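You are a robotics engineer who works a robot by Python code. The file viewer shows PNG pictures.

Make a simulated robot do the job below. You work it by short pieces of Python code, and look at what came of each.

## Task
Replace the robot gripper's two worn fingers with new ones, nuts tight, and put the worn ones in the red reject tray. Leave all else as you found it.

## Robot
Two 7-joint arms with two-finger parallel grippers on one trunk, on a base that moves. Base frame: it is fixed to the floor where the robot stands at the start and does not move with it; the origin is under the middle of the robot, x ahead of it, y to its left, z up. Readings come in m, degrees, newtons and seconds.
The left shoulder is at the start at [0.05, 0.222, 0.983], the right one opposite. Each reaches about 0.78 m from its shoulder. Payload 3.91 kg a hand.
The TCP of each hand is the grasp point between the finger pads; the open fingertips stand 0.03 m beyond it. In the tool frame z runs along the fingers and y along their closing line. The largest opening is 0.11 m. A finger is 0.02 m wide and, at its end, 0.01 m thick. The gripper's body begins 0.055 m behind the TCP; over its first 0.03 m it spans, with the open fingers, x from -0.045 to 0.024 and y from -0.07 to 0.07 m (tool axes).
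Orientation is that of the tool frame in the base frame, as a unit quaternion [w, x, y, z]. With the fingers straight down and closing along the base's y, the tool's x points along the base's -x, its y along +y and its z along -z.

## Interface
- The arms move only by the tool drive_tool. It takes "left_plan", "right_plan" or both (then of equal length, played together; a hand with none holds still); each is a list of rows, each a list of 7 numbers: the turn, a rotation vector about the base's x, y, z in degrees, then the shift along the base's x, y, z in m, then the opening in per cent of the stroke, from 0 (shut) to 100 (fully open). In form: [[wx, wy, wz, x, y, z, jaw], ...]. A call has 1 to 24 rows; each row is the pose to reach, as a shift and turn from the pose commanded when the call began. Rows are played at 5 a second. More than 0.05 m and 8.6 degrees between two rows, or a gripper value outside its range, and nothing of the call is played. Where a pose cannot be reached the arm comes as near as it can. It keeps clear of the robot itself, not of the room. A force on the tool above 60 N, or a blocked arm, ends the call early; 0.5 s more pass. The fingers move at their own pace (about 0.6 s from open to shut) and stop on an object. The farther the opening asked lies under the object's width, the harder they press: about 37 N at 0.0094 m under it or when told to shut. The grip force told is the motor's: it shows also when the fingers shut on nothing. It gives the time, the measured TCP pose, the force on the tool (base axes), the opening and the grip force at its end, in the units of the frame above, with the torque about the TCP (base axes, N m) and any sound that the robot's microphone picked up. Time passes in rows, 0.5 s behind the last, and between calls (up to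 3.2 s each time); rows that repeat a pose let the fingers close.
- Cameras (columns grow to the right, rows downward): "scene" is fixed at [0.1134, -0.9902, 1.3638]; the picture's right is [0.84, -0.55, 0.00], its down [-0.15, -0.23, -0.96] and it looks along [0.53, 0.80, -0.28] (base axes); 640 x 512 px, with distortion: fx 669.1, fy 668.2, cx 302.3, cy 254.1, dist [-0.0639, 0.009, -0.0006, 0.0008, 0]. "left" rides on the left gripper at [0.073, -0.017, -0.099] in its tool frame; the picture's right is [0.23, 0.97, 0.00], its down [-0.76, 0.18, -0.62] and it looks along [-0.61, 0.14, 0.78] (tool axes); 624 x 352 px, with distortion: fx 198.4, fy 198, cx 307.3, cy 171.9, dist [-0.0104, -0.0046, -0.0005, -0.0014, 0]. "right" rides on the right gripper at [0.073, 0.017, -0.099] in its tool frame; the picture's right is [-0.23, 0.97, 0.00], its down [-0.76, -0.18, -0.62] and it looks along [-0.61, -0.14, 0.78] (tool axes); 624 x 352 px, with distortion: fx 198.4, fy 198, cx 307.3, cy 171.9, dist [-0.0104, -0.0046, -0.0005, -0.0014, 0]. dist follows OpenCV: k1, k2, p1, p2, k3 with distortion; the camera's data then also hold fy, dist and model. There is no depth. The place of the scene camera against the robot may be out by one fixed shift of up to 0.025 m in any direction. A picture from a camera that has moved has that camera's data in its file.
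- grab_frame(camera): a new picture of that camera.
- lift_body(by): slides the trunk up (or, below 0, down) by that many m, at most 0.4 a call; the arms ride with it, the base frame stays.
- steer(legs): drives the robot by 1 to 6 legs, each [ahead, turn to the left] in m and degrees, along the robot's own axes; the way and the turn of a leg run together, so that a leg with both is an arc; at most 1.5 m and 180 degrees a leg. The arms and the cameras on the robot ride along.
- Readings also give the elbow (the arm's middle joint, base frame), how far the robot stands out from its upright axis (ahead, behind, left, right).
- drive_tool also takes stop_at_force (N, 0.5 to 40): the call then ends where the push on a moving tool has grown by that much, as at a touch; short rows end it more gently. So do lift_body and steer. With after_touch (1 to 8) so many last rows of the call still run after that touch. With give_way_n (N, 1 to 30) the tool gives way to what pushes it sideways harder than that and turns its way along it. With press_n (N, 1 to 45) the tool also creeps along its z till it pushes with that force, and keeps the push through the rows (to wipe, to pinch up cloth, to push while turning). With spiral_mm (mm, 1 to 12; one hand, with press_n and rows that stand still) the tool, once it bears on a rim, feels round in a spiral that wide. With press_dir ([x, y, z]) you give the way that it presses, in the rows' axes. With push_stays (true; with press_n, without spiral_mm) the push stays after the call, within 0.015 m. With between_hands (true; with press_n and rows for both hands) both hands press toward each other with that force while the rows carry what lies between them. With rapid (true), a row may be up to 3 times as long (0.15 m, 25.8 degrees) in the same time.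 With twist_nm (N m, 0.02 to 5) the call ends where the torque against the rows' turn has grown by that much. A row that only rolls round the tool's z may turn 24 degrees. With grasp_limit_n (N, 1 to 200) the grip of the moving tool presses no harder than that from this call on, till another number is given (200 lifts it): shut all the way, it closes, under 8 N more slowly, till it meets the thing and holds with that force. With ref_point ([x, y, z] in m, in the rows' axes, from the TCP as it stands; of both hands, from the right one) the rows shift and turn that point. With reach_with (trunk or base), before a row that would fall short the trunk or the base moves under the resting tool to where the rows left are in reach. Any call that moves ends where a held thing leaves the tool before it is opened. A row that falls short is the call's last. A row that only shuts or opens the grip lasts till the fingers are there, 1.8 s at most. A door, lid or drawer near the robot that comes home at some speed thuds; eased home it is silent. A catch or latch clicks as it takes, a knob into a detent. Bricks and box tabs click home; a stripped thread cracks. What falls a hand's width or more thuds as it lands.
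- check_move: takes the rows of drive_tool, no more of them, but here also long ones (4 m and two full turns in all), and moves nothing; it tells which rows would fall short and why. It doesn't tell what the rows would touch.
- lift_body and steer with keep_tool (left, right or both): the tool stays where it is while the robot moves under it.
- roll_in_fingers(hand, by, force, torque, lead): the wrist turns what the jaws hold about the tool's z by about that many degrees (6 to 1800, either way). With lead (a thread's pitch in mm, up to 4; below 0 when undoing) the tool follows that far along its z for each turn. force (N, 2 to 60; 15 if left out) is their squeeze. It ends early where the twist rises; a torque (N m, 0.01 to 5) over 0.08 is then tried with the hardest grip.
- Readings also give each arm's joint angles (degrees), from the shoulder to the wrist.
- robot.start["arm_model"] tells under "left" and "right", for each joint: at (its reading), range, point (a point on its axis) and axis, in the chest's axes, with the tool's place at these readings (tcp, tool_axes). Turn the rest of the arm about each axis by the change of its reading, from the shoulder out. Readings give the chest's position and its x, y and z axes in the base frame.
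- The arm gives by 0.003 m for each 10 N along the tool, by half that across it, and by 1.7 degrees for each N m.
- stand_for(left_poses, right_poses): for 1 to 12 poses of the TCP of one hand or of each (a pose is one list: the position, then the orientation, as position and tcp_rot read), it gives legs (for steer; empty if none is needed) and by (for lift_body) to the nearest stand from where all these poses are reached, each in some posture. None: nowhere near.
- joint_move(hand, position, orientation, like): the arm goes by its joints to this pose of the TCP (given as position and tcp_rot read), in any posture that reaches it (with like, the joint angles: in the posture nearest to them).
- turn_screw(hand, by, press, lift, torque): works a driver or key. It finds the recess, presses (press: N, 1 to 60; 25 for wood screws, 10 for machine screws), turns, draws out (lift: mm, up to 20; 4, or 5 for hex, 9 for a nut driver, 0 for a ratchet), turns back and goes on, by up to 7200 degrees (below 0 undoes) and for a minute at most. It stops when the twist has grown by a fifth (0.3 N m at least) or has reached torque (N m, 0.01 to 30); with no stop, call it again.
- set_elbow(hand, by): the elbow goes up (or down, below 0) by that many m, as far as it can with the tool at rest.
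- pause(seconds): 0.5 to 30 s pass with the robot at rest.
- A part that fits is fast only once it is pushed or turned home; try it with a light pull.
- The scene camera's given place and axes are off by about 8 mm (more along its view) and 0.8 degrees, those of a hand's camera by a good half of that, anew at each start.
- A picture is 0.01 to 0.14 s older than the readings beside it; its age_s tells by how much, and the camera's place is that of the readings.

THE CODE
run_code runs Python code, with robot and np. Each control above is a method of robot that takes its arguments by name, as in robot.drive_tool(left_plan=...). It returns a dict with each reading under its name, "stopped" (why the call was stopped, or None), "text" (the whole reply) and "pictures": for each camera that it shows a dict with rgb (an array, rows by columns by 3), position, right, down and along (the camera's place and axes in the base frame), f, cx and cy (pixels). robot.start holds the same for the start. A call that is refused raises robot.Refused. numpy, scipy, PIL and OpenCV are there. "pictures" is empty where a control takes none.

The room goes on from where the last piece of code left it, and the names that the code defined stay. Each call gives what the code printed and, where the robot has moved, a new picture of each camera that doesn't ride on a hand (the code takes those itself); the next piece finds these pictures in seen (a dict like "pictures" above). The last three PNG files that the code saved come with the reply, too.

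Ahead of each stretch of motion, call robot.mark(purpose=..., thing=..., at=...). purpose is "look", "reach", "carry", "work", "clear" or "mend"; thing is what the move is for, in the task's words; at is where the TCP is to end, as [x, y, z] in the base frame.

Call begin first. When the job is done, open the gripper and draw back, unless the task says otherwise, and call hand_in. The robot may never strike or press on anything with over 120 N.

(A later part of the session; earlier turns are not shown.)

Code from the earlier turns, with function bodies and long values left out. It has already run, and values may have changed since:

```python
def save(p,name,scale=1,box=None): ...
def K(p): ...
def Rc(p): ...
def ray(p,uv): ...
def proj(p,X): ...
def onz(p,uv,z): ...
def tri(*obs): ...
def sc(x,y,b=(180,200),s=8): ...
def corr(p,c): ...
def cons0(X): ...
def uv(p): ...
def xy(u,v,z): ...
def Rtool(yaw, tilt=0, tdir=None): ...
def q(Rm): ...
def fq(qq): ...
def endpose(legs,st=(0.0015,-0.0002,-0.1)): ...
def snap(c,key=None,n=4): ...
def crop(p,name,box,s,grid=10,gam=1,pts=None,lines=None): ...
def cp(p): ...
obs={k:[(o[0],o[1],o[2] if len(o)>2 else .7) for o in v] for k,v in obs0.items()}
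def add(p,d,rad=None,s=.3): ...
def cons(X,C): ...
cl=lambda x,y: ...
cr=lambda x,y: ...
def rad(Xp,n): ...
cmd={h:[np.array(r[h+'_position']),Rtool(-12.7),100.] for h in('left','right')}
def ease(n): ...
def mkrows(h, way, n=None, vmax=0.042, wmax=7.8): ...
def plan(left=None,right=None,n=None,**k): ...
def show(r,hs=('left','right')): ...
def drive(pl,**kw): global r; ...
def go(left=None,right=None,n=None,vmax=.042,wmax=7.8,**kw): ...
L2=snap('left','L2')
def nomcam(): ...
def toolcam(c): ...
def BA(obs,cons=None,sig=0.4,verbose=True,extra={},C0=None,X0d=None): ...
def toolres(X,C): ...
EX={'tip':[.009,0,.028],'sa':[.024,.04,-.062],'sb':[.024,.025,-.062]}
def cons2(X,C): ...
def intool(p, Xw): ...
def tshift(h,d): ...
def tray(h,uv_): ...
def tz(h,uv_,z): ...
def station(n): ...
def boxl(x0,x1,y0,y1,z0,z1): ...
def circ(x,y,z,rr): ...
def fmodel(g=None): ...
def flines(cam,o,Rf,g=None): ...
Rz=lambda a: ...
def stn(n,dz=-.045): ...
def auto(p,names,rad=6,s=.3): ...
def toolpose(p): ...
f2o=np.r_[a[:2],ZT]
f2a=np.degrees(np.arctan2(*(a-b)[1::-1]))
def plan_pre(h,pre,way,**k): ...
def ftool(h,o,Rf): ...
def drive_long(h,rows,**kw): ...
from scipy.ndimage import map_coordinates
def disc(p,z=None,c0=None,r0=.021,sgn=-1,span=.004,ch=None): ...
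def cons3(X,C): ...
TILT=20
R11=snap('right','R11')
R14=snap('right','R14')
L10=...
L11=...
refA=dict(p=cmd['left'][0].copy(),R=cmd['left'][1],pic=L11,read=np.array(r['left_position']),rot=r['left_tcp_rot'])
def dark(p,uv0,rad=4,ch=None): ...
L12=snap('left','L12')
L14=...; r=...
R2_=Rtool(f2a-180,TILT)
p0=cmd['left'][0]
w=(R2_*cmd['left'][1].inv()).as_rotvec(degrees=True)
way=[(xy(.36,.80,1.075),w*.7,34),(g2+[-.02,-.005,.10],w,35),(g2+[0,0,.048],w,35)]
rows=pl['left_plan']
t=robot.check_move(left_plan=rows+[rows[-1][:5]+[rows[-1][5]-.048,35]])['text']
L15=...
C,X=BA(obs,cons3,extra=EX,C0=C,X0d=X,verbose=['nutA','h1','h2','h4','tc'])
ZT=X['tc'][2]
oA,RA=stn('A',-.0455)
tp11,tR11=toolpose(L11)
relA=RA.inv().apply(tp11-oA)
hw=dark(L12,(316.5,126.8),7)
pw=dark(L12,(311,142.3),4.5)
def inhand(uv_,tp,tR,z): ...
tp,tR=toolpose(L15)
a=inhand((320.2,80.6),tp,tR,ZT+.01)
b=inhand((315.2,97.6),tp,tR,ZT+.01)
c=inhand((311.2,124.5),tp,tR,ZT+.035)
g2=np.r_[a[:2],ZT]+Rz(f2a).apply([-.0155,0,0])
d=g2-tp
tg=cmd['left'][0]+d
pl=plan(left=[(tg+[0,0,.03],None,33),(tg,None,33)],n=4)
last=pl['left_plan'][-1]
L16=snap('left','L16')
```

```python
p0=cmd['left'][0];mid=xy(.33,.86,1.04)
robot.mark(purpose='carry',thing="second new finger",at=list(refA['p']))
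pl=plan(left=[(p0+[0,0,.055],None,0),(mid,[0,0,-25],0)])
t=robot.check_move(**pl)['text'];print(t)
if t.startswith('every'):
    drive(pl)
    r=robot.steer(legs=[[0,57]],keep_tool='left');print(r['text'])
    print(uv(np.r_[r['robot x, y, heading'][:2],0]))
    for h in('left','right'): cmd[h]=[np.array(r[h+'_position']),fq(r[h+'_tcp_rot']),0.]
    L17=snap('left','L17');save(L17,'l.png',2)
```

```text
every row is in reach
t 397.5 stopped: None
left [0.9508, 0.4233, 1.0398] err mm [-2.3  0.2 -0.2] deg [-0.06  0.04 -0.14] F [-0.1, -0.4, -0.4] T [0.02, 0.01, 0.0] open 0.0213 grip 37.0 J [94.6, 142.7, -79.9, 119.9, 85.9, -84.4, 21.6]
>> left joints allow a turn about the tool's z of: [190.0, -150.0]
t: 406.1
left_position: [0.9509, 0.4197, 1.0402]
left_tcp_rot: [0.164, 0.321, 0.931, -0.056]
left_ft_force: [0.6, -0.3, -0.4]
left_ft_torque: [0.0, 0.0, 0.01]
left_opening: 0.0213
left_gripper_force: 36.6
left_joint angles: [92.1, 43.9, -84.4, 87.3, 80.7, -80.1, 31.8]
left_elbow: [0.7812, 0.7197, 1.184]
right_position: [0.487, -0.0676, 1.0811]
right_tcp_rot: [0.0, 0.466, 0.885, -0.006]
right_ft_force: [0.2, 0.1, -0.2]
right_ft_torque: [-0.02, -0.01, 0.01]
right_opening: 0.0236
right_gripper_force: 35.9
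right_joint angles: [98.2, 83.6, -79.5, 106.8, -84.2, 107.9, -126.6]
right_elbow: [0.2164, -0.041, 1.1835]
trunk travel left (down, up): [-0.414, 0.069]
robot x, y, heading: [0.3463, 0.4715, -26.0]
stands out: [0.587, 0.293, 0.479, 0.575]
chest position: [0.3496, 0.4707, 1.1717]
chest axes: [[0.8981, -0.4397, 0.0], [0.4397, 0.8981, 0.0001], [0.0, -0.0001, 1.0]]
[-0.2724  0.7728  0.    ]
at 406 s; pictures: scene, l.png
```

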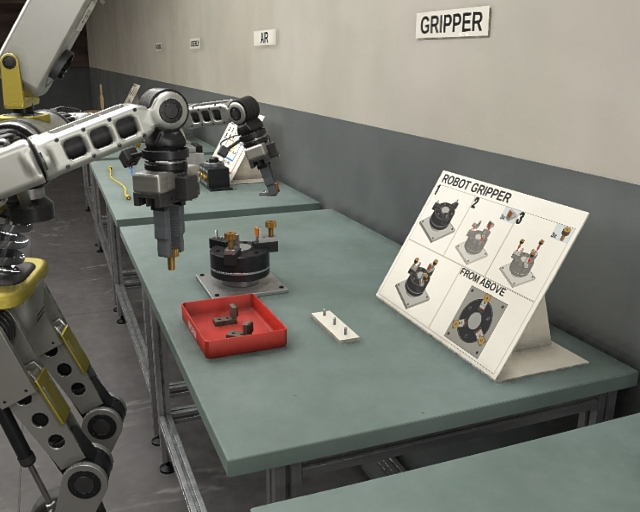

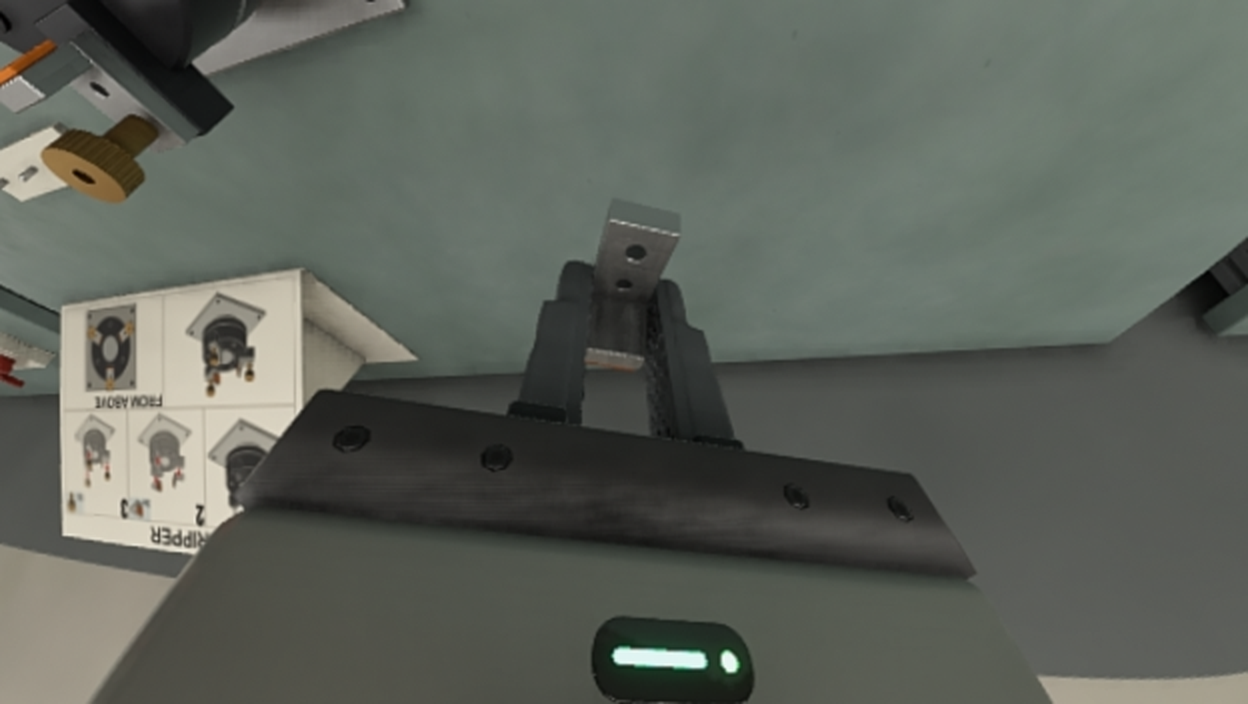

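```python
RrefA=Rtool(station('A')-180,TILT)
hov=tp11+RA.apply([-.0008,0,0])+[0,0,.034]
pl=plan(left=[(np.r_[hov[:2],1.04],RrefA,0),(hov,RrefA,0)])
t=robot.check_move(**pl)['text'];print(t)
if t.startswith('every'):
    drive(pl)
    L18=snap('left','L18',6);S18=snap('scene','S18',8);save(L18,'l.png',2)
    st=[proj(cp(L18),oA+RA.apply(circ(x,0,z,rr))) for x,z,rr in[(0,0,.003),(0,.021,.003),(-.016,0,.002)]]
    crop(L18,'a.png',(280,55,360,160),10,gam=.6,lines=st)
    crop(S18,'c.png',(195,200,255,255),16,gam=.7)
```

```text
every row is in reach
t 407.9 stopped: None
left [0.754, 0.3058, 1.0138] err mm [-1.9 -1.1  0. ] deg [-0.1  -0.07 -0.14] F [0.3, 0.1, -0.6] T [-0.02, -0.04, -0.03] open 0.0213 grip 37.0 J [88.2, 30.4, -84.5, 109.7, 79.1, -77.9, 33.4]
>> left joints allow a turn about the tool's z of: [200.0, -140.0]
at 408 s; pictures: scene, l.png, a.png, c.png
```

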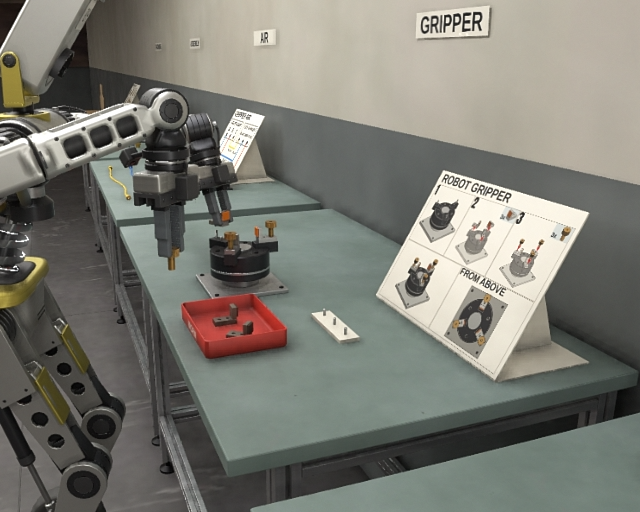

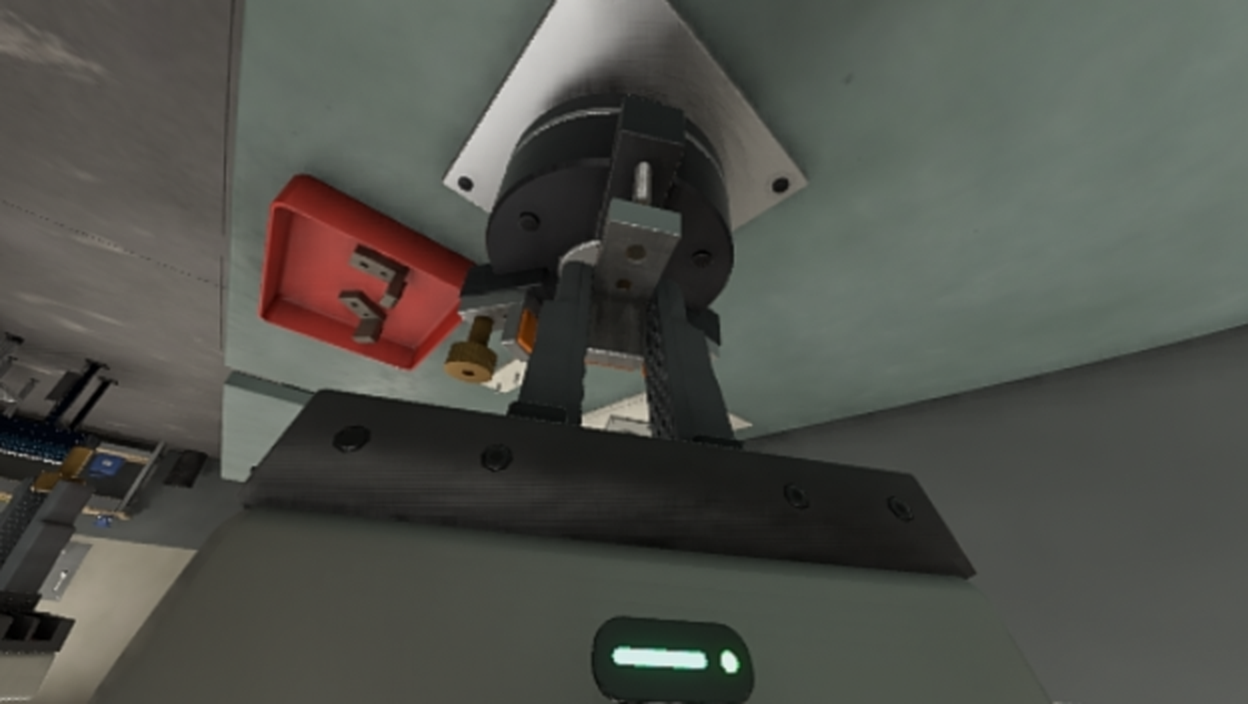

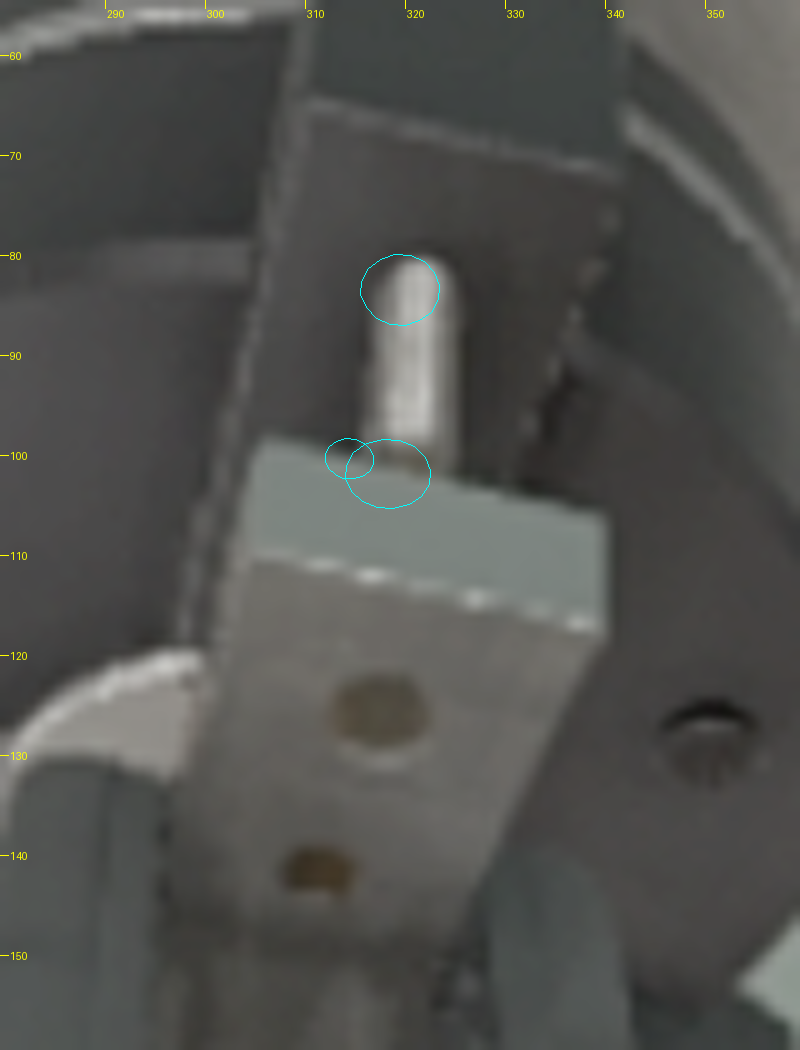

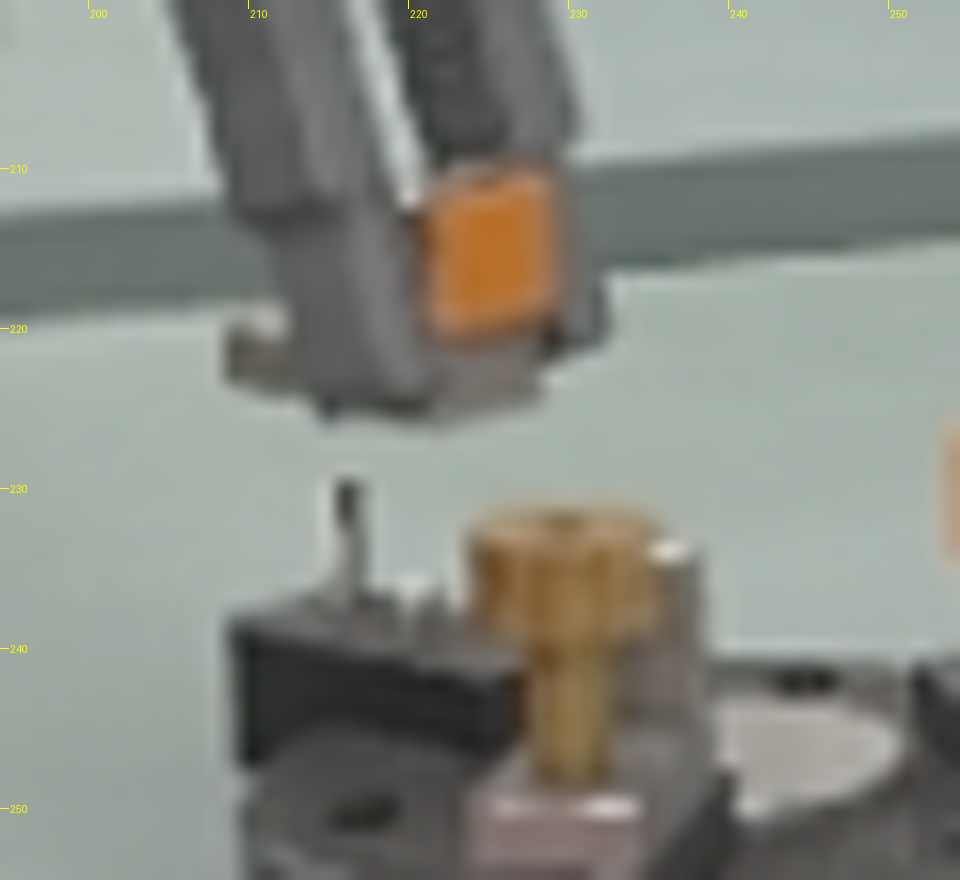

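```python
auto(L18,['h2','h4'],6);auto(L18,['nutB'],4.5,.4);auto(L18,['speck3'],4,.8)
add(L18,{'sl1':(309.8,64.6),'sl2':(341.2,71.9),'s3':(350.3,129)},None,.5)
add(L11,{'sl1':(303.3,96.6),'sl2':(340.3,104.3),'s3':(349.2,156.2)},None,.5)
add(L10,{'s3':(348,122.3)},None,.5);add(L2,{'s3':(423.3,63.7)},None,.8);add(R11,{'s3':(369.5,91)},None,.8)
def cons4(X,C):
    cen=(X['nutA']+X['nutB']+X['nutC'])/3;e=(X['nutA']-cen)[:2];e/=np.linalg.norm(e);t=np.array([-e[1],e[0]])
    return cons3(X,C)+[(X['sl1'][2]-X['sl2'][2])/.0003,((X['sl1']+X['sl2'])/2-X['nutA'])[:2]@t/.0003,(X['sl1']-X['sl2'])[:2]@e/.0003,(X['sl1'][2]-X['nutA'][2]+.046)/.001]
X0=dict(X);X0['sl1']=onz(cp(L18),(309.8,64.6),.946);X0['sl2']=onz(cp(L18),(341.2,71.9),.946)
C,X=BA(obs,cons4,extra=EX,C0=C,X0d=X0,verbose=['nutB','h1','h2','h4','sl1','sl2','s3'])
cen=(X['nutA']+X['nutB']+X['nutC'])/3
oA,RA=stn('A',-.0455);tp11,tR11=toolpose(L11);tp18,tR18=toolpose(L18)
print('hover-seat',RA.inv().apply(tp18-tp11)*1000,(tR18*tR11.inv()).as_rotvec(degrees=True))
Hw=inhand(hw,tp11,tR11,oA[2]+.01);Pw=inhand((311,142.4),tp11,tR11,oA[2]+.01)
zz=oA[2]+.01+tp18[2]-tp11[2]
Hn=inhand((317.6,125.7),tp18,tR18,zz);Pn=inhand((311.4,141.5),tp18,tR18,zz)
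for n_,v in(('Hw',Hw),('Pw',Pw),('Hn',Hn),('Pn',Pn)): print(n_,RA.inv().apply(v-oA)*1000)
print('stud base',RA.inv().apply(onz(cp(L18),(321.3,83.7),oA[2])-oA)*1000)
st=[proj(cp(L18),oA+RA.apply(circ(x,0,z,rr))) for x,z,rr in[(0,0,.003),(0,.021,.003),(-.016,0,.002)]]
crop(L18,'a.png',(280,55,360,160),10,gam=.6,lines=st)
```

```text
h2 [231.5  91.8] [232.42  91.58]
h4 [388.5  92.6] [389.87  92.29]
nutB [232.6 186.4] [233.8  186.17]
speck3 [421.8  39.9] [423.62  39.23]
h1 [0.717  0.3395 0.86  ] [[0.1, 0.1], [-0.1, -0.2], [0.5, 0.4], [0.2, -0.2], [-0.1, -0.1], [0.2, 0.1], [-0.0, -0.2], [0.1, -0.1], [0.0, -0.0], [-0.4, 0.4]]
h2 [0.6864 0.1986 0.8601] [[0.0, -0.0], [-0.1, -0.1], [0.6, 0.6], [0.0, -0.1], [0.0, 0.0], [0.1, 0.0], [-0.0, -0.0], [0.0, 0.0], [0.1, 0.0], [0.1, 0.0], [0.1, -0.1], [-0.1, -0.1], [0.0, -0.0]]
nutB [0.7227 0.1997 0.9912] [[-0.5, -0.5], [-0.1, -0.0], [-0.0, -0.1], [-0.1, -0.0], [0.1, 0.1], [0.1, 0.0], [0.1, 0.1], [-0.1, 0.0]]
h4 [0.858  0.3087 0.8602] [[-0.0, 0.0], [0.2, 0.3], [0.1, -0.0], [-0.1, -0.1], [0.2, 0.0], [-0.1, -0.0]]
sl1 [0.7353 0.331  0.9457] [[-0.2, -0.1], [0.2, -0.4]]
sl2 [0.7573 0.3383 0.9456] [[0.2, 0.3], [-0.4, 0.1]]
s3 [0.8058 0.2906 0.9364] [[-0.1, -0.1], [0.2, 0.2], [-0.0, -0.1], [0.1, 0.2], [0.0, 0.1]]
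scene [ 0.6567  0.3895 -0.0481] [ 16.7755  21.6447 -10.8129] sd [0.15 0.13 0.17] [3.2 3.9 3.9]
left [ 0.342  -0.0344 -0.2544] [-1.1605 -2.4819 -4.1868] sd [0.1  0.08 0.08] [0.3 1.  1.2]
right [-0.0929 -0.4529  0.6162] [ 4.5798 -3.6601 -3.6057] sd [0.08 0.07 0.07] [0.3 1.  1.2]
hover-seat [-0.5323  1.5698 33.9459] [-0.2054 -0.165  -0.3756]
Hw [-1.0524 -0.7239 10.    ]
Pw [-17.1115  -0.6983  10.    ]
Hn [-0.4417  0.4794 43.9459]
Pn [-16.7069   0.784   43.9459]
stud base [-0.4586 -0.2854  0.    ]
at 408 s; pictures: a.png
```

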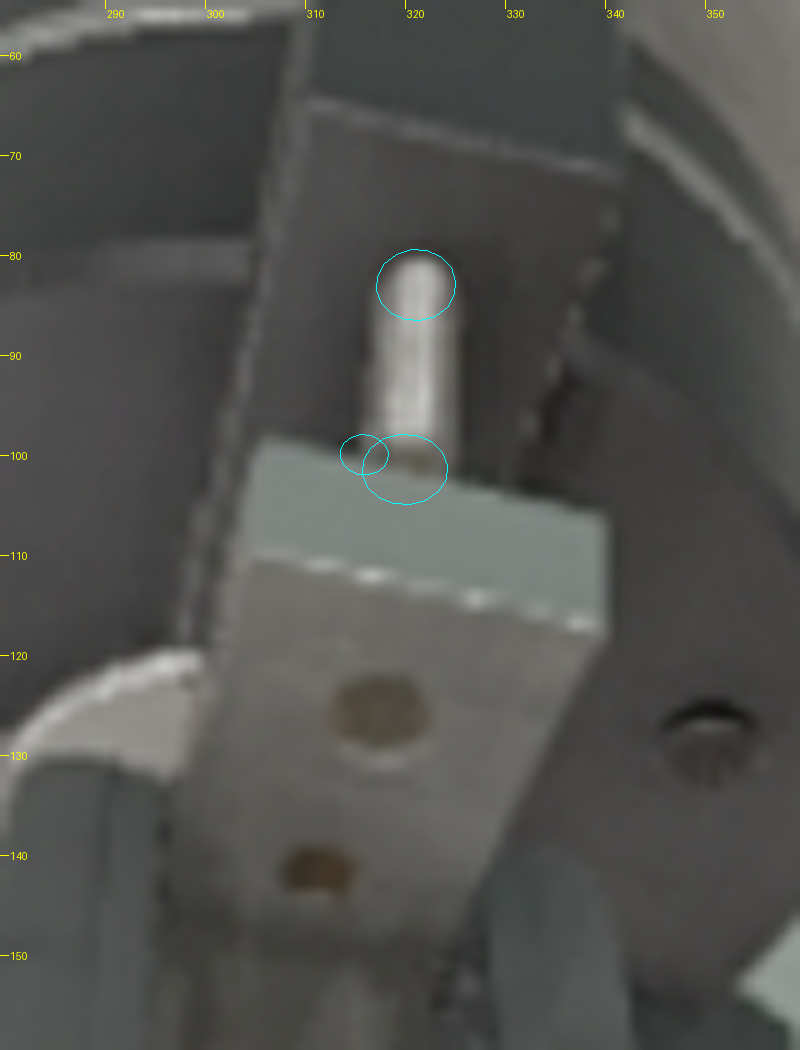

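```python
d=RA.apply([-.0003,-.001,0])
drive({'left_plan':[[0,0,.5,d[0],d[1],-z,0] for z in(.005,.010,.015,.020,.025,.030,.034,.037)]},stop_at_force=6)
L19=snap('left','L19');S19=snap('scene','S19',8)
crop(L19,'a.png',(275,85,355,190),10,gam=.6,pts=[(303.3,96.6),(340.3,104.3)])
crop(S19,'c.png',(195,200,255,255),16,gam=.7)
print(refA['read'])
```

```text
t 409.9 stopped: stopped in row 7 (left hand): the force on the tool changed by as much as was asked; the commanded pose now lies on the row's line, as far along as the tool got
left [0.7566, 0.3066, 0.9862] err mm [0. 0. 0.] deg [0. 0. 0.] F [-0.4, -0.1, -0.6] T [-0.01, 0.01, 0.01] open 0.0213 grip 36.8 J [86.3, 30.6, -87.5, 109.6, 76.0, -74.9, 34.3]
>> left joints allow a turn about the tool's z of: [210.0, -140.0]
>> stopped in row 7 (left hand): the force on the tool changed by as much as was asked; the commanded pose now lies on the row's line, as far along as the tool got
[0.755 0.308 0.98 ]
at 410 s; pictures: scene, a.png, c.png
```

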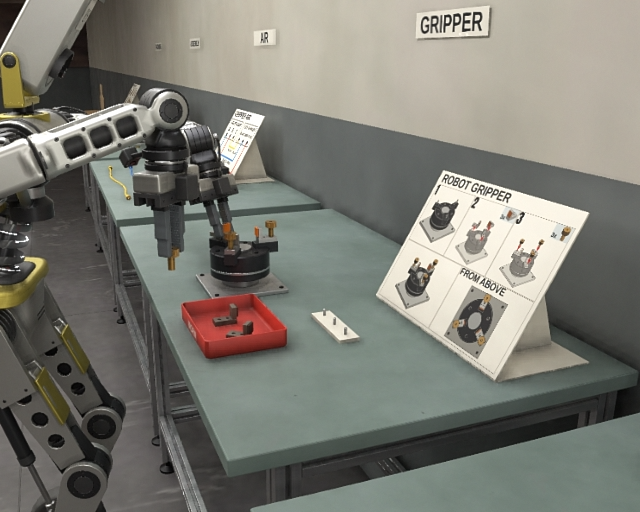

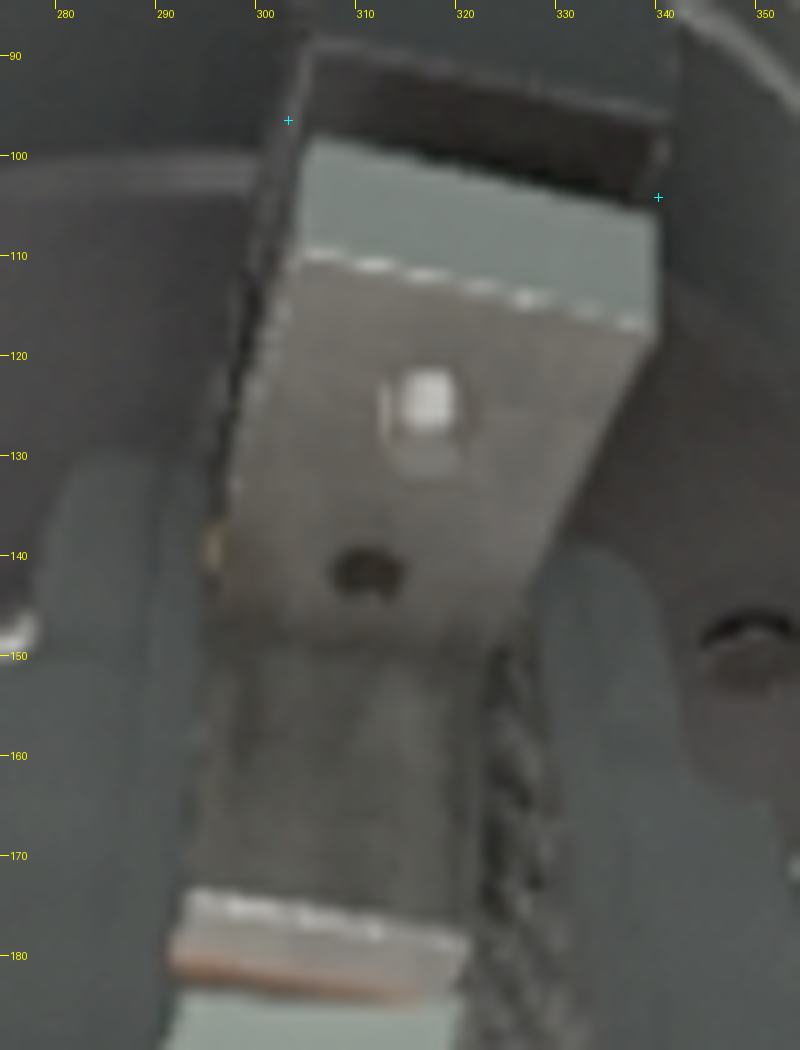

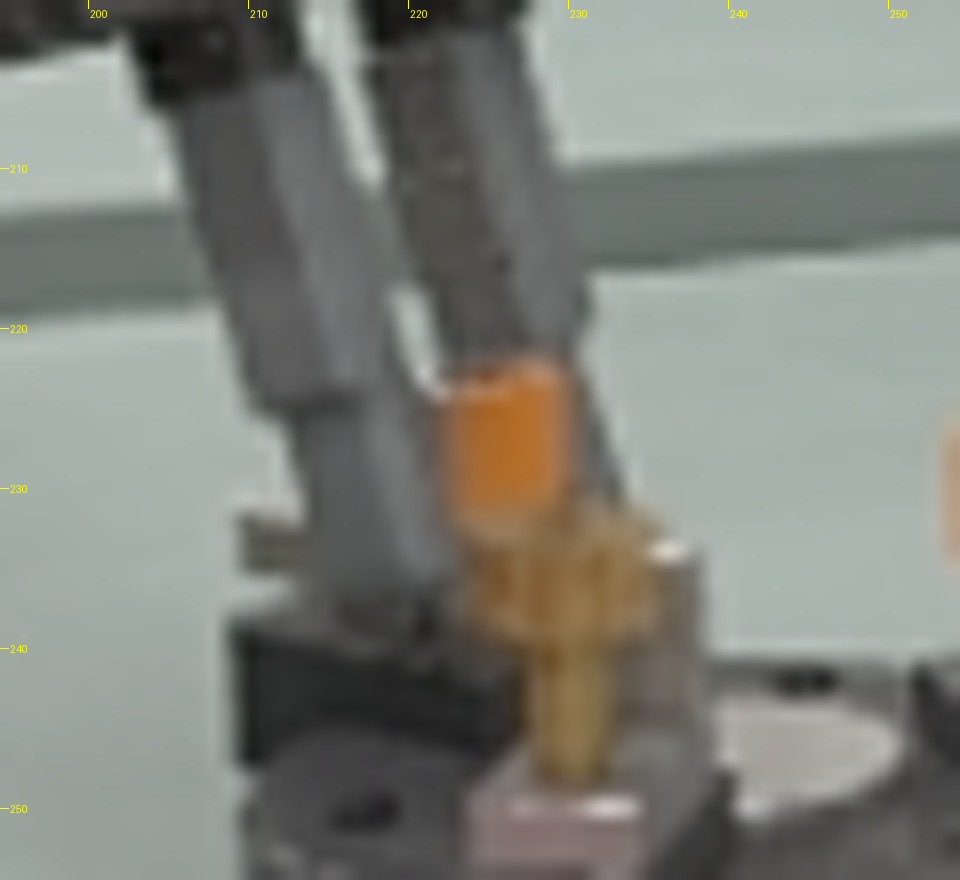

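```python
L19=snap('left','L19',10)
auto(L19,['h2','h4'],6);auto(L19,['speck3'],4,.8)
add(L19,{'sl1':(305.2,88.2),'sl2':(341.2,96.2),'s3':(349.7,150.3)},None,.5)
C,X=BA(obs,cons4,extra=EX,C0=C,X0d=X,verbose=['h2','h4','sl1','sl2','s3'])
cen=(X['nutA']+X['nutB']+X['nutC'])/3
oA,RA=stn('A',-.0455);tp11,tR11=toolpose(L11);tp19,tR19=toolpose(L19)
print('now-seat',RA.inv().apply(tp19-tp11)*1000,(tR19*tR11.inv()).as_rotvec(degrees=True), (fq(r['left_tcp_rot'])*fq(refA['rot']).inv()).as_rotvec(degrees=True))
Hw=inhand(hw,tp11,tR11,oA[2]+.01);Pw=inhand((311,142.4),tp11,tR11,oA[2]+.01)
zz=oA[2]+.01+tp19[2]-tp11[2]
pn=dark(L19,(311.2,141.5),5.5);print(pn)
Hn=inhand((317.6,125.7),tp19,tR19,zz);Pn=inhand((311.2,141.7),tp19,tR19,zz)
for n_,v in(('Hw',Hw),('Pw',Pw),('Hn',Hn),('Pn',Pn)): print(n_,RA.inv().apply(v-oA)*1000)
def edge(p,a,b,kind,half=2.5,n=25):
    g=p['rgb'].astype(float).mean(2);a=np.array(a);b=np.array(b);t=(b-a)/np.linalg.norm(b-a);nn=np.array([-t[1],t[0]]);out=[]
    for s in np.linspace(.08,.92,n):
        o=np.linspace(-half,half,41);Pp=a+s*(b-a)+np.outer(o,nn);v=map_coordinates(g,[Pp[:,1],Pp[:,0]],order=3)
        d={'up':np.gradient(v),'down':-np.gradient(v),'ridge':v-np.maximum(v[0],v[-1])}[kind];w=np.clip(d-.5*d.max(),0,None);out.append(w@Pp/w.sum())
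    return np.array(out)
def eang(p,pts,z):
    W_=np.array([RA.inv().apply(onz(cp(p),u,z)-oA) for u in pts])[:,:2];m=W_.mean(0);vv=np.linalg.svd(W_-m)[2][0]
    return np.round(m*1000,2),round((np.degrees(np.arctan2(vv[1],vv[0]))+45)%90-45,2)
print('slide end',eang(L19,edge(L19,(305.2,88.2),(341.2,96.2),'ridge'),oA[2]))
print('plate bottom end',eang(L19,edge(L19,(305.3,98.2),(340,105.6),'up'),zz-.01))
print('plate top end',eang(L19,edge(L19,(304.3,109.6),(339.7,117),'ridge'),zz))
print('plate right side',eang(L19,edge(L19,(339.7,118),(329.5,138),'up'),zz),'left',eang(L19,edge(L19,(303.8,111),(297.5,135),'down'),zz))
print('upright',eang(L19,edge(L19,(293.3,173.7),(321.3,178.5),'ridge'),zz+.025))
print('worn: slide',eang(L11,edge(L11,(303.3,96.6),(340.3,104.3),'ridge',2),oA[2]),'bottom',eang(L11,edge(L11,(303.5,100.3),(338,107.7),'up',1.5),oA[2]),'right',eang(L11,edge(L11,(338,119),(329,138),'up'),oA[2]+.01),'left',eang(L11,edge(L11,(302.5,112),(297,135),'down'),oA[2]+.01),'upright',eang(L11,edge(L11,(293,174.3),(321.3,179.3),'up'),oA[2]+.035))
```

```text
h2 [224.  104.1] [224.61 104.23]
h4 [392. 107.] [391.88 107.04]
speck3 [429.5  53. ] [429.02  53.47]
h2 [0.6864 0.1986 0.8603] [[0.0, -0.0], [-0.1, -0.1], [0.6, 0.6], [0.0, -0.1], [0.0, 0.1], [0.1, 0.0], [0.0, -0.0], [0.0, 0.0], [0.1, 0.0], [0.1, 0.0], [0.1, -0.1], [-0.1, -0.1], [0.1, -0.0], [-0.2, -0.0]]
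h4 [0.858  0.3087 0.8602] [[-0.0, 0.1], [0.2, 0.3], [0.1, -0.0], [-0.1, -0.1], [0.2, 0.0], [-0.1, -0.0], [0.1, 0.1]]
sl1 [0.7353 0.331  0.9459] [[-0.2, -0.1], [0.2, -0.3], [0.0, -0.1]]
sl2 [0.7573 0.3383 0.9457] [[0.3, 0.2], [-0.4, 0.1], [-0.1, 0.2]]
s3 [0.8057 0.2906 0.9367] [[-0.2, -0.1], [0.2, 0.2], [-0.1, -0.1], [0.1, 0.2], [0.0, 0.2], [0.1, -0.1]]
scene [ 0.6581  0.388  -0.0461] [ 16.7612  21.3889 -10.9027] sd [0.15 0.13 0.17] [3.2 3.9 3.9]
left [ 0.3444 -0.0297 -0.2516] [-1.1556 -2.3346 -4.4012] sd [0.1  0.08 0.08] [0.3 1.  1.1]
right [-0.0924 -0.4526  0.6159] [ 4.5825 -3.5098 -3.8033] sd [0.08 0.07 0.07] [0.3 1.  1.2]
now-seat [-1.484   0.2671  5.8973] [-0.1975 -0.1966  0.1729] [-0.0618 -0.2094  0.2885]
(np.float64(311.25), np.float64(141.94))
Hw [-0.9916 -0.7094 10.    ]
Pw [-17.044   -0.6842  10.    ]
Hn [-1.3294 -0.6609 15.8973]
Pn [-17.8451  -0.4282  15.8973]
slide end (array([12.09,  0.06]), np.float64(1.6))
plate bottom end (array([ 9.25, -0.56]), np.float64(0.39))
code61:18: RuntimeWarning: invalid value encountered in divide
  d={'up':np.gradient(v),'down':-np.gradient(v),'ridge':v-np.maximum(v[0],v[-1])}[kind];w=np.clip(d-.5*d.max(),0,None);out.append(w@Pp/w.sum())
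Traceback (most recent call last):
  File "code61", line 25, in <module>
    print('plate top end',eang(L19,edge(L19,(304.3,109.6),(339.7,117),'ridge'),zz))
                          ~~~~^^^^^^^^^^^^^^^^^^^^^^^^^^^^^^^^^^^^^^^^^^^^^^^^^^^^
  File "code61", line 21, in eang
    W_=np.array([RA.inv().apply(onz(cp(p),u,z)-oA) for u in pts])[:,:2];m=W_.mean(0);vv=np.linalg.svd(W_-m)[2][0]
                                                                                        ~~~~~~~~~~~~~^^^^^^
numpy.linalg.LinAlgError: SVD did not converge
at 410 s; pictures: none, as the robot has not moved
```

```python
_e=eang
def eang(p,pts,z):
    pts=pts[np.isfinite(pts).all(1)];return _e(p,pts,z)+(len(pts),)
print('plate top end',eang(L19,edge(L19,(304.3,109.6),(339.7,117),'ridge'),zz))
print('plate right side',eang(L19,edge(L19,(339.7,118),(329.5,138),'up'),zz),'left',eang(L19,edge(L19,(303.8,111),(297.5,135),'down'),zz))
print('upright',eang(L19,edge(L19,(293.3,173.7),(321.3,178.5),'ridge'),zz+.025))
print('worn: slide',eang(L11,edge(L11,(303.3,96.6),(340.3,104.3),'ridge',2),oA[2]),'\nbottom',eang(L11,edge(L11,(303.5,100.3),(338,107.7),'up',1.5),oA[2]),'\nright',eang(L11,edge(L11,(338,119),(329,138),'up'),oA[2]+.01),'\nleft',eang(L11,edge(L11,(302.5,112),(297,135),'down'),oA[2]+.01),'\nupright',eang(L11,edge(L11,(293,174.3),(321.3,179.3),'up'),oA[2]+.035))
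print('slide L18',eang(L18,edge(L18,(309.8,64.6),(341.2,71.9),'ridge'),oA[2]))
crop(L19,'a.png',(285,80,350,190),11,gam=.6);crop(L11,'b.png',(285,80,350,190),11,gam=.6)
```

```text
plate top end (array([ 9.55, -0.15]), np.float64(1.53), 24)
plate right side (array([ -0.27, -11.7 ]), np.float64(-0.5), 25) left (array([-2.33, 11.03]), np.float64(0.56), 25)
upright (array([-24.74,  -0.98]), np.float64(-0.2), 25)
worn: slide (array([11.82, -0.05]), np.float64(1.23), 25) 
bottom (array([ 9.5, -0.1]), np.float64(1.12), 25) 
right (array([  0.57, -11.57]), np.float64(0.86), 25) 
left (array([-1.42, 10.97]), np.float64(2.7), 25) 
upright (array([-22.99,  -1.17]), np.float64(0.1), 25)
slide L18 (array([11.89,  0.06]), np.float64(1.75), 25)
at 410 s; pictures: a.png, b.png
```

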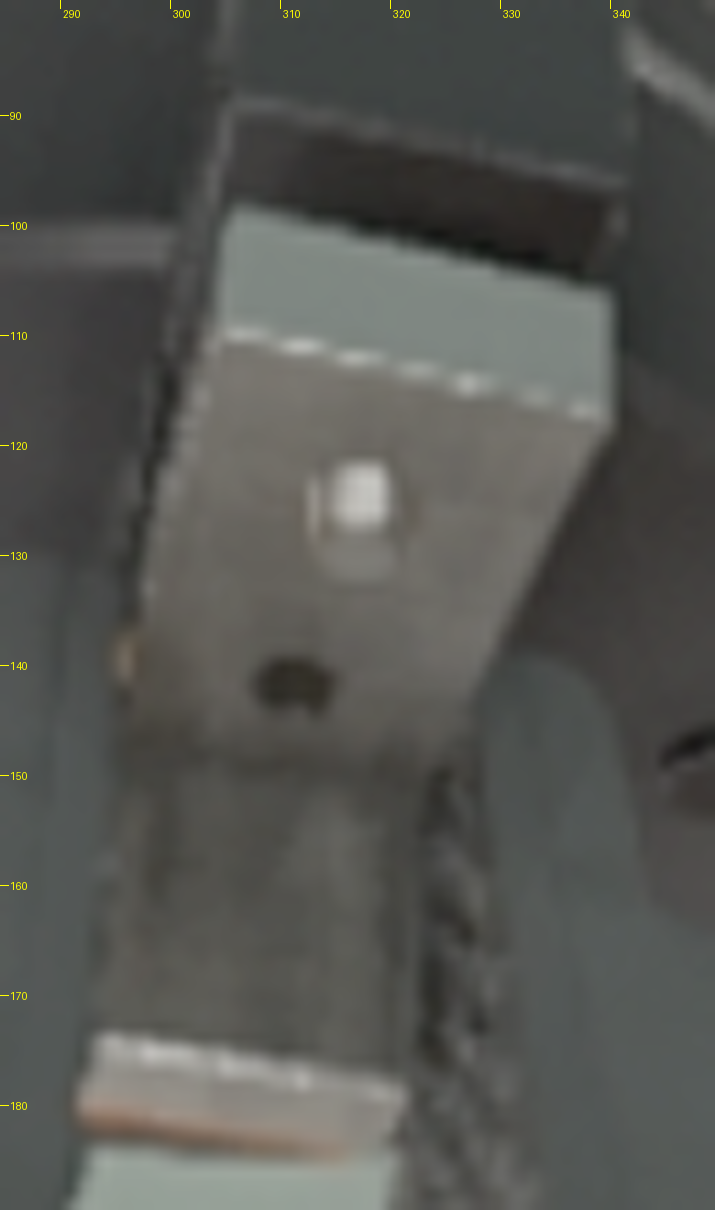

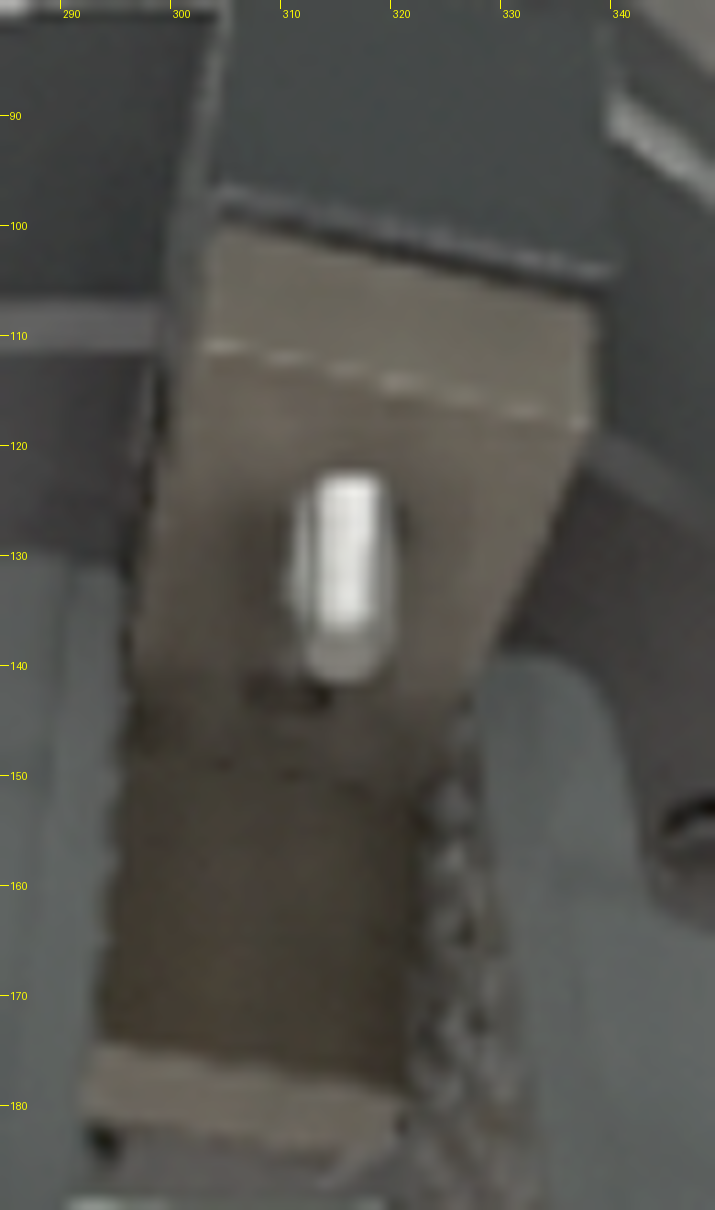

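```python
robot.mark(purpose='work',thing="second new finger",at=list(refA['read']))
d=RA.apply([.0007,0,0]);refp=Hn-tp19
tcp_shift=Rz(1.1).apply(-refp)+refp+d
drive({'left_plan':[[0,0,1.1,tcp_shift[0],tcp_shift[1],-z,0] for z in(0,.002,.004,.006,.008)]},stop_at_force=9)
L20=snap('left','L20');S20=snap('scene','S20',8)
crop(L20,'a.png',(285,80,350,190),11,gam=.6,pts=[(303.3,96.6),(340.3,104.3)])
crop(S20,'c.png',(195,200,255,255),16,gam=.7)
```

```text
t 411.2 stopped: None
left [0.756, 0.3061, 0.979] err mm [-0.7 -1.3  0.8] deg [-0.18 -0.05 -0.26] F [-1.4, -0.6, 3.4] T [-0.02, 0.1, 0.05] open 0.0213 grip 36.7 J [85.5, 30.6, -87.9, 109.6, 74.9, -74.5, 35.4]
>> left joints allow a turn about the tool's z of: [210.0, -140.0]
at 411 s; pictures: scene, a.png, c.png
```

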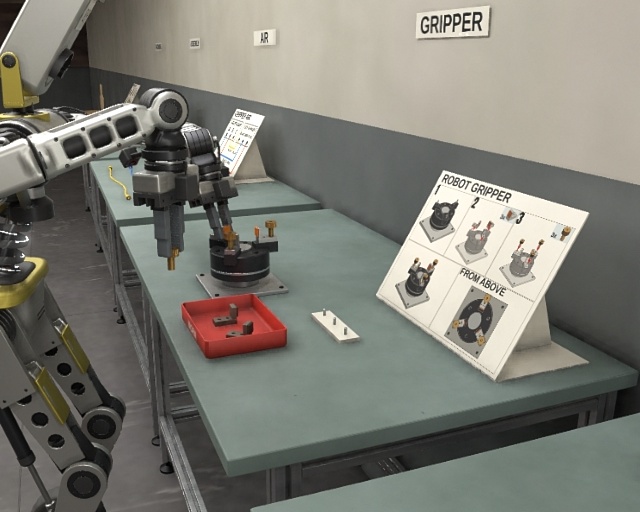

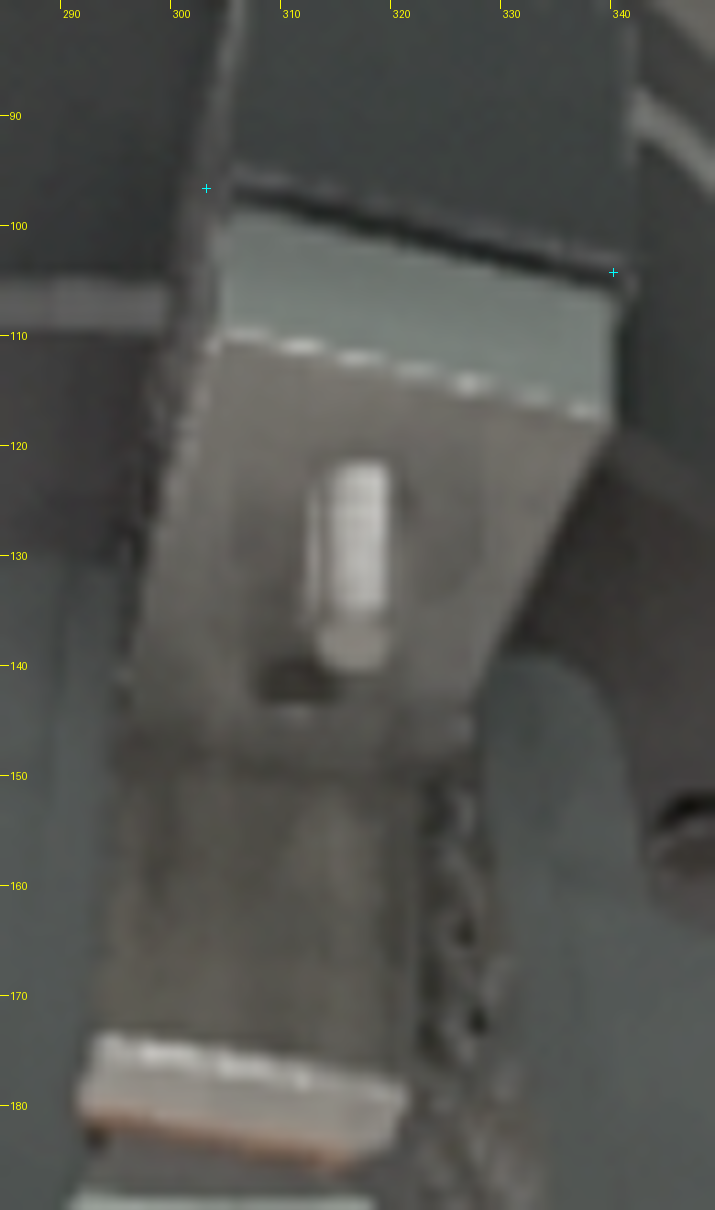

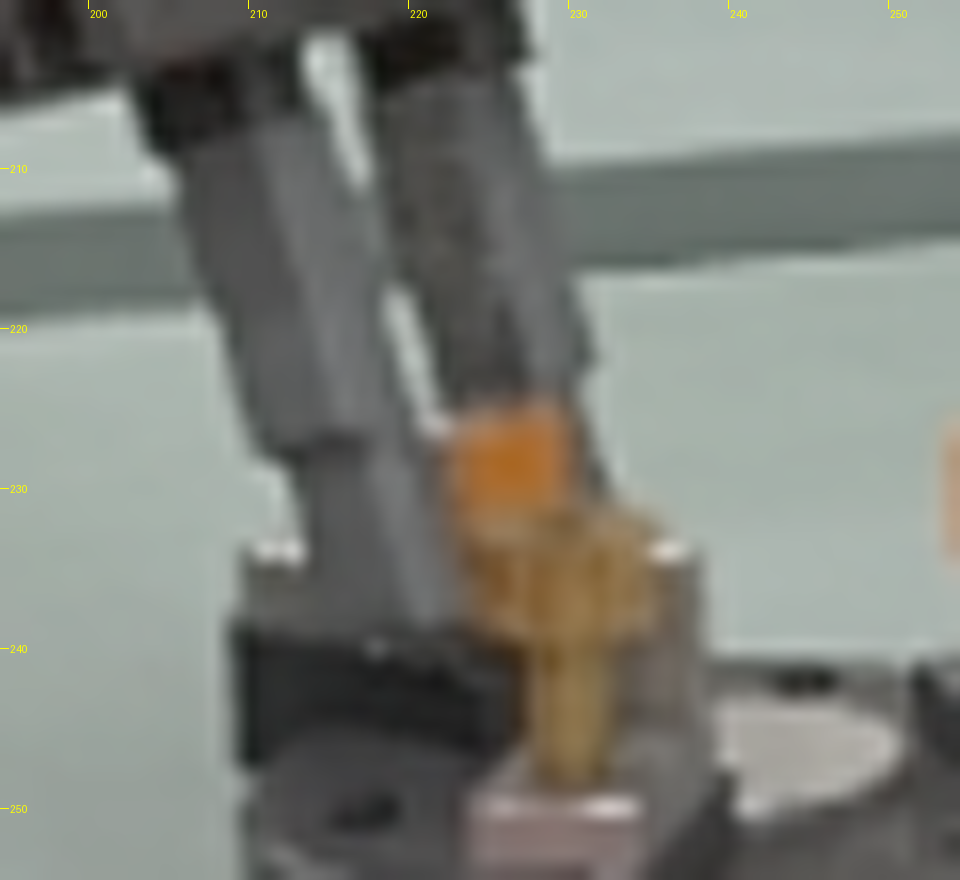

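```python
tp14,tR14=toolpose(R14)
nt=tz('right',dark(R14,(299.7,154),5.5),.022);print('nut top in tool',nt)
Rn=Rz(-18)*tR14
hovR=np.r_[X['nutA'][:2],0]-Rn.apply(nt+[0,0,.035])*[1,1,0]+[0,0,1.031];print(hovR)
robot.mark(purpose='carry',thing="nut of the second new finger",at=list(hovR-[0,0,.015]))
p0=cmd['left'][0];waitL=xy(.12,1.0,1.08)
pre=[[0,0,0,0,0,0,33],[0,0,0,0,0,0,33],[0,0,0,0,0,.015,33],[0,0,0,0,0,.045,33]]
plf=plan_pre('left',pre,[(p0+[0,.03,.085],None,33),(waitL,None,33)],n=9)['left_plan']
pr=mkrows('right',[(np.r_[hovR[:2],1.08],Rn,0),(hovR,Rn,0)]).tolist()
pr=[[0,0,0,0,0,0,0]]*3+pr;plf=plf+[plf[-1]]*(len(pr)-len(plf))
a=np.array(plf)[:,3:6]+p0;b=np.array(pr)[:,3:6]+cmd['right'][0];print(np.round(np.linalg.norm((a-b)[:,:2],axis=1),3),np.round(b[-7:],3))
pl={'left_plan':plf,'right_plan':pr};t=robot.check_move(**pl)['text'];print(t)
if t.startswith('every'):
    drive(pl)
    R16=snap('right','R16',6);S21=snap('scene','S21',8);save(R16,'r.png',2)
    crop(R16,'a.png',(250,95,340,180),11,gam=.7);crop(S21,'c.png',(195,200,255,255),16,gam=.7)
```

```text
nut top in tool [0.0004 0.0001 0.022 ]
[0.7498 0.3236 1.031 ]
[0.462 0.462 0.462 0.441 0.409 0.395 0.387 0.382 0.377 0.373 0.371 0.37
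 0.35  0.312 0.284 0.284] [[0.639 0.159 1.08 ]
 [0.663 0.194 1.08 ]
 [0.686 0.229 1.079]
 [0.709 0.263 1.077]
 [0.733 0.298 1.073]
 [0.75  0.324 1.052]
 [0.75  0.324 1.031]]
every row is in reach
t 415.5 stopped: None
left [0.7786, 0.6043, 1.0795] err mm [-0.7 -1.9 -0.5] deg [-0.08 -0.1  -0.18] F [0.4, -0.1, -0.8] T [-0.01, -0.02, 0.02] open 0.0365 grip 0.0 J [89.1, 92.4, -69.6, 131.1, 104.7, -84.5, -4.4]
right [0.7495, 0.3237, 1.0307] err mm [-0.3  0.1 -0.3] deg [ 0.09 -0.27  0.19] F [-0.3, 1.0, -1.3] T [-0.03, -0.04, 0.0] open 0.0236 grip 35.5 J [93.0, 6.2, -85.1, 85.2, -88.0, 95.2, -137.0]
>> left joints allow a turn about the tool's z of: [160.0, -170.0]
>> right joints allow a turn about the tool's z of: [310.0, -30.0]
at 416 s; pictures: scene, r.png, a.png, c.png
```

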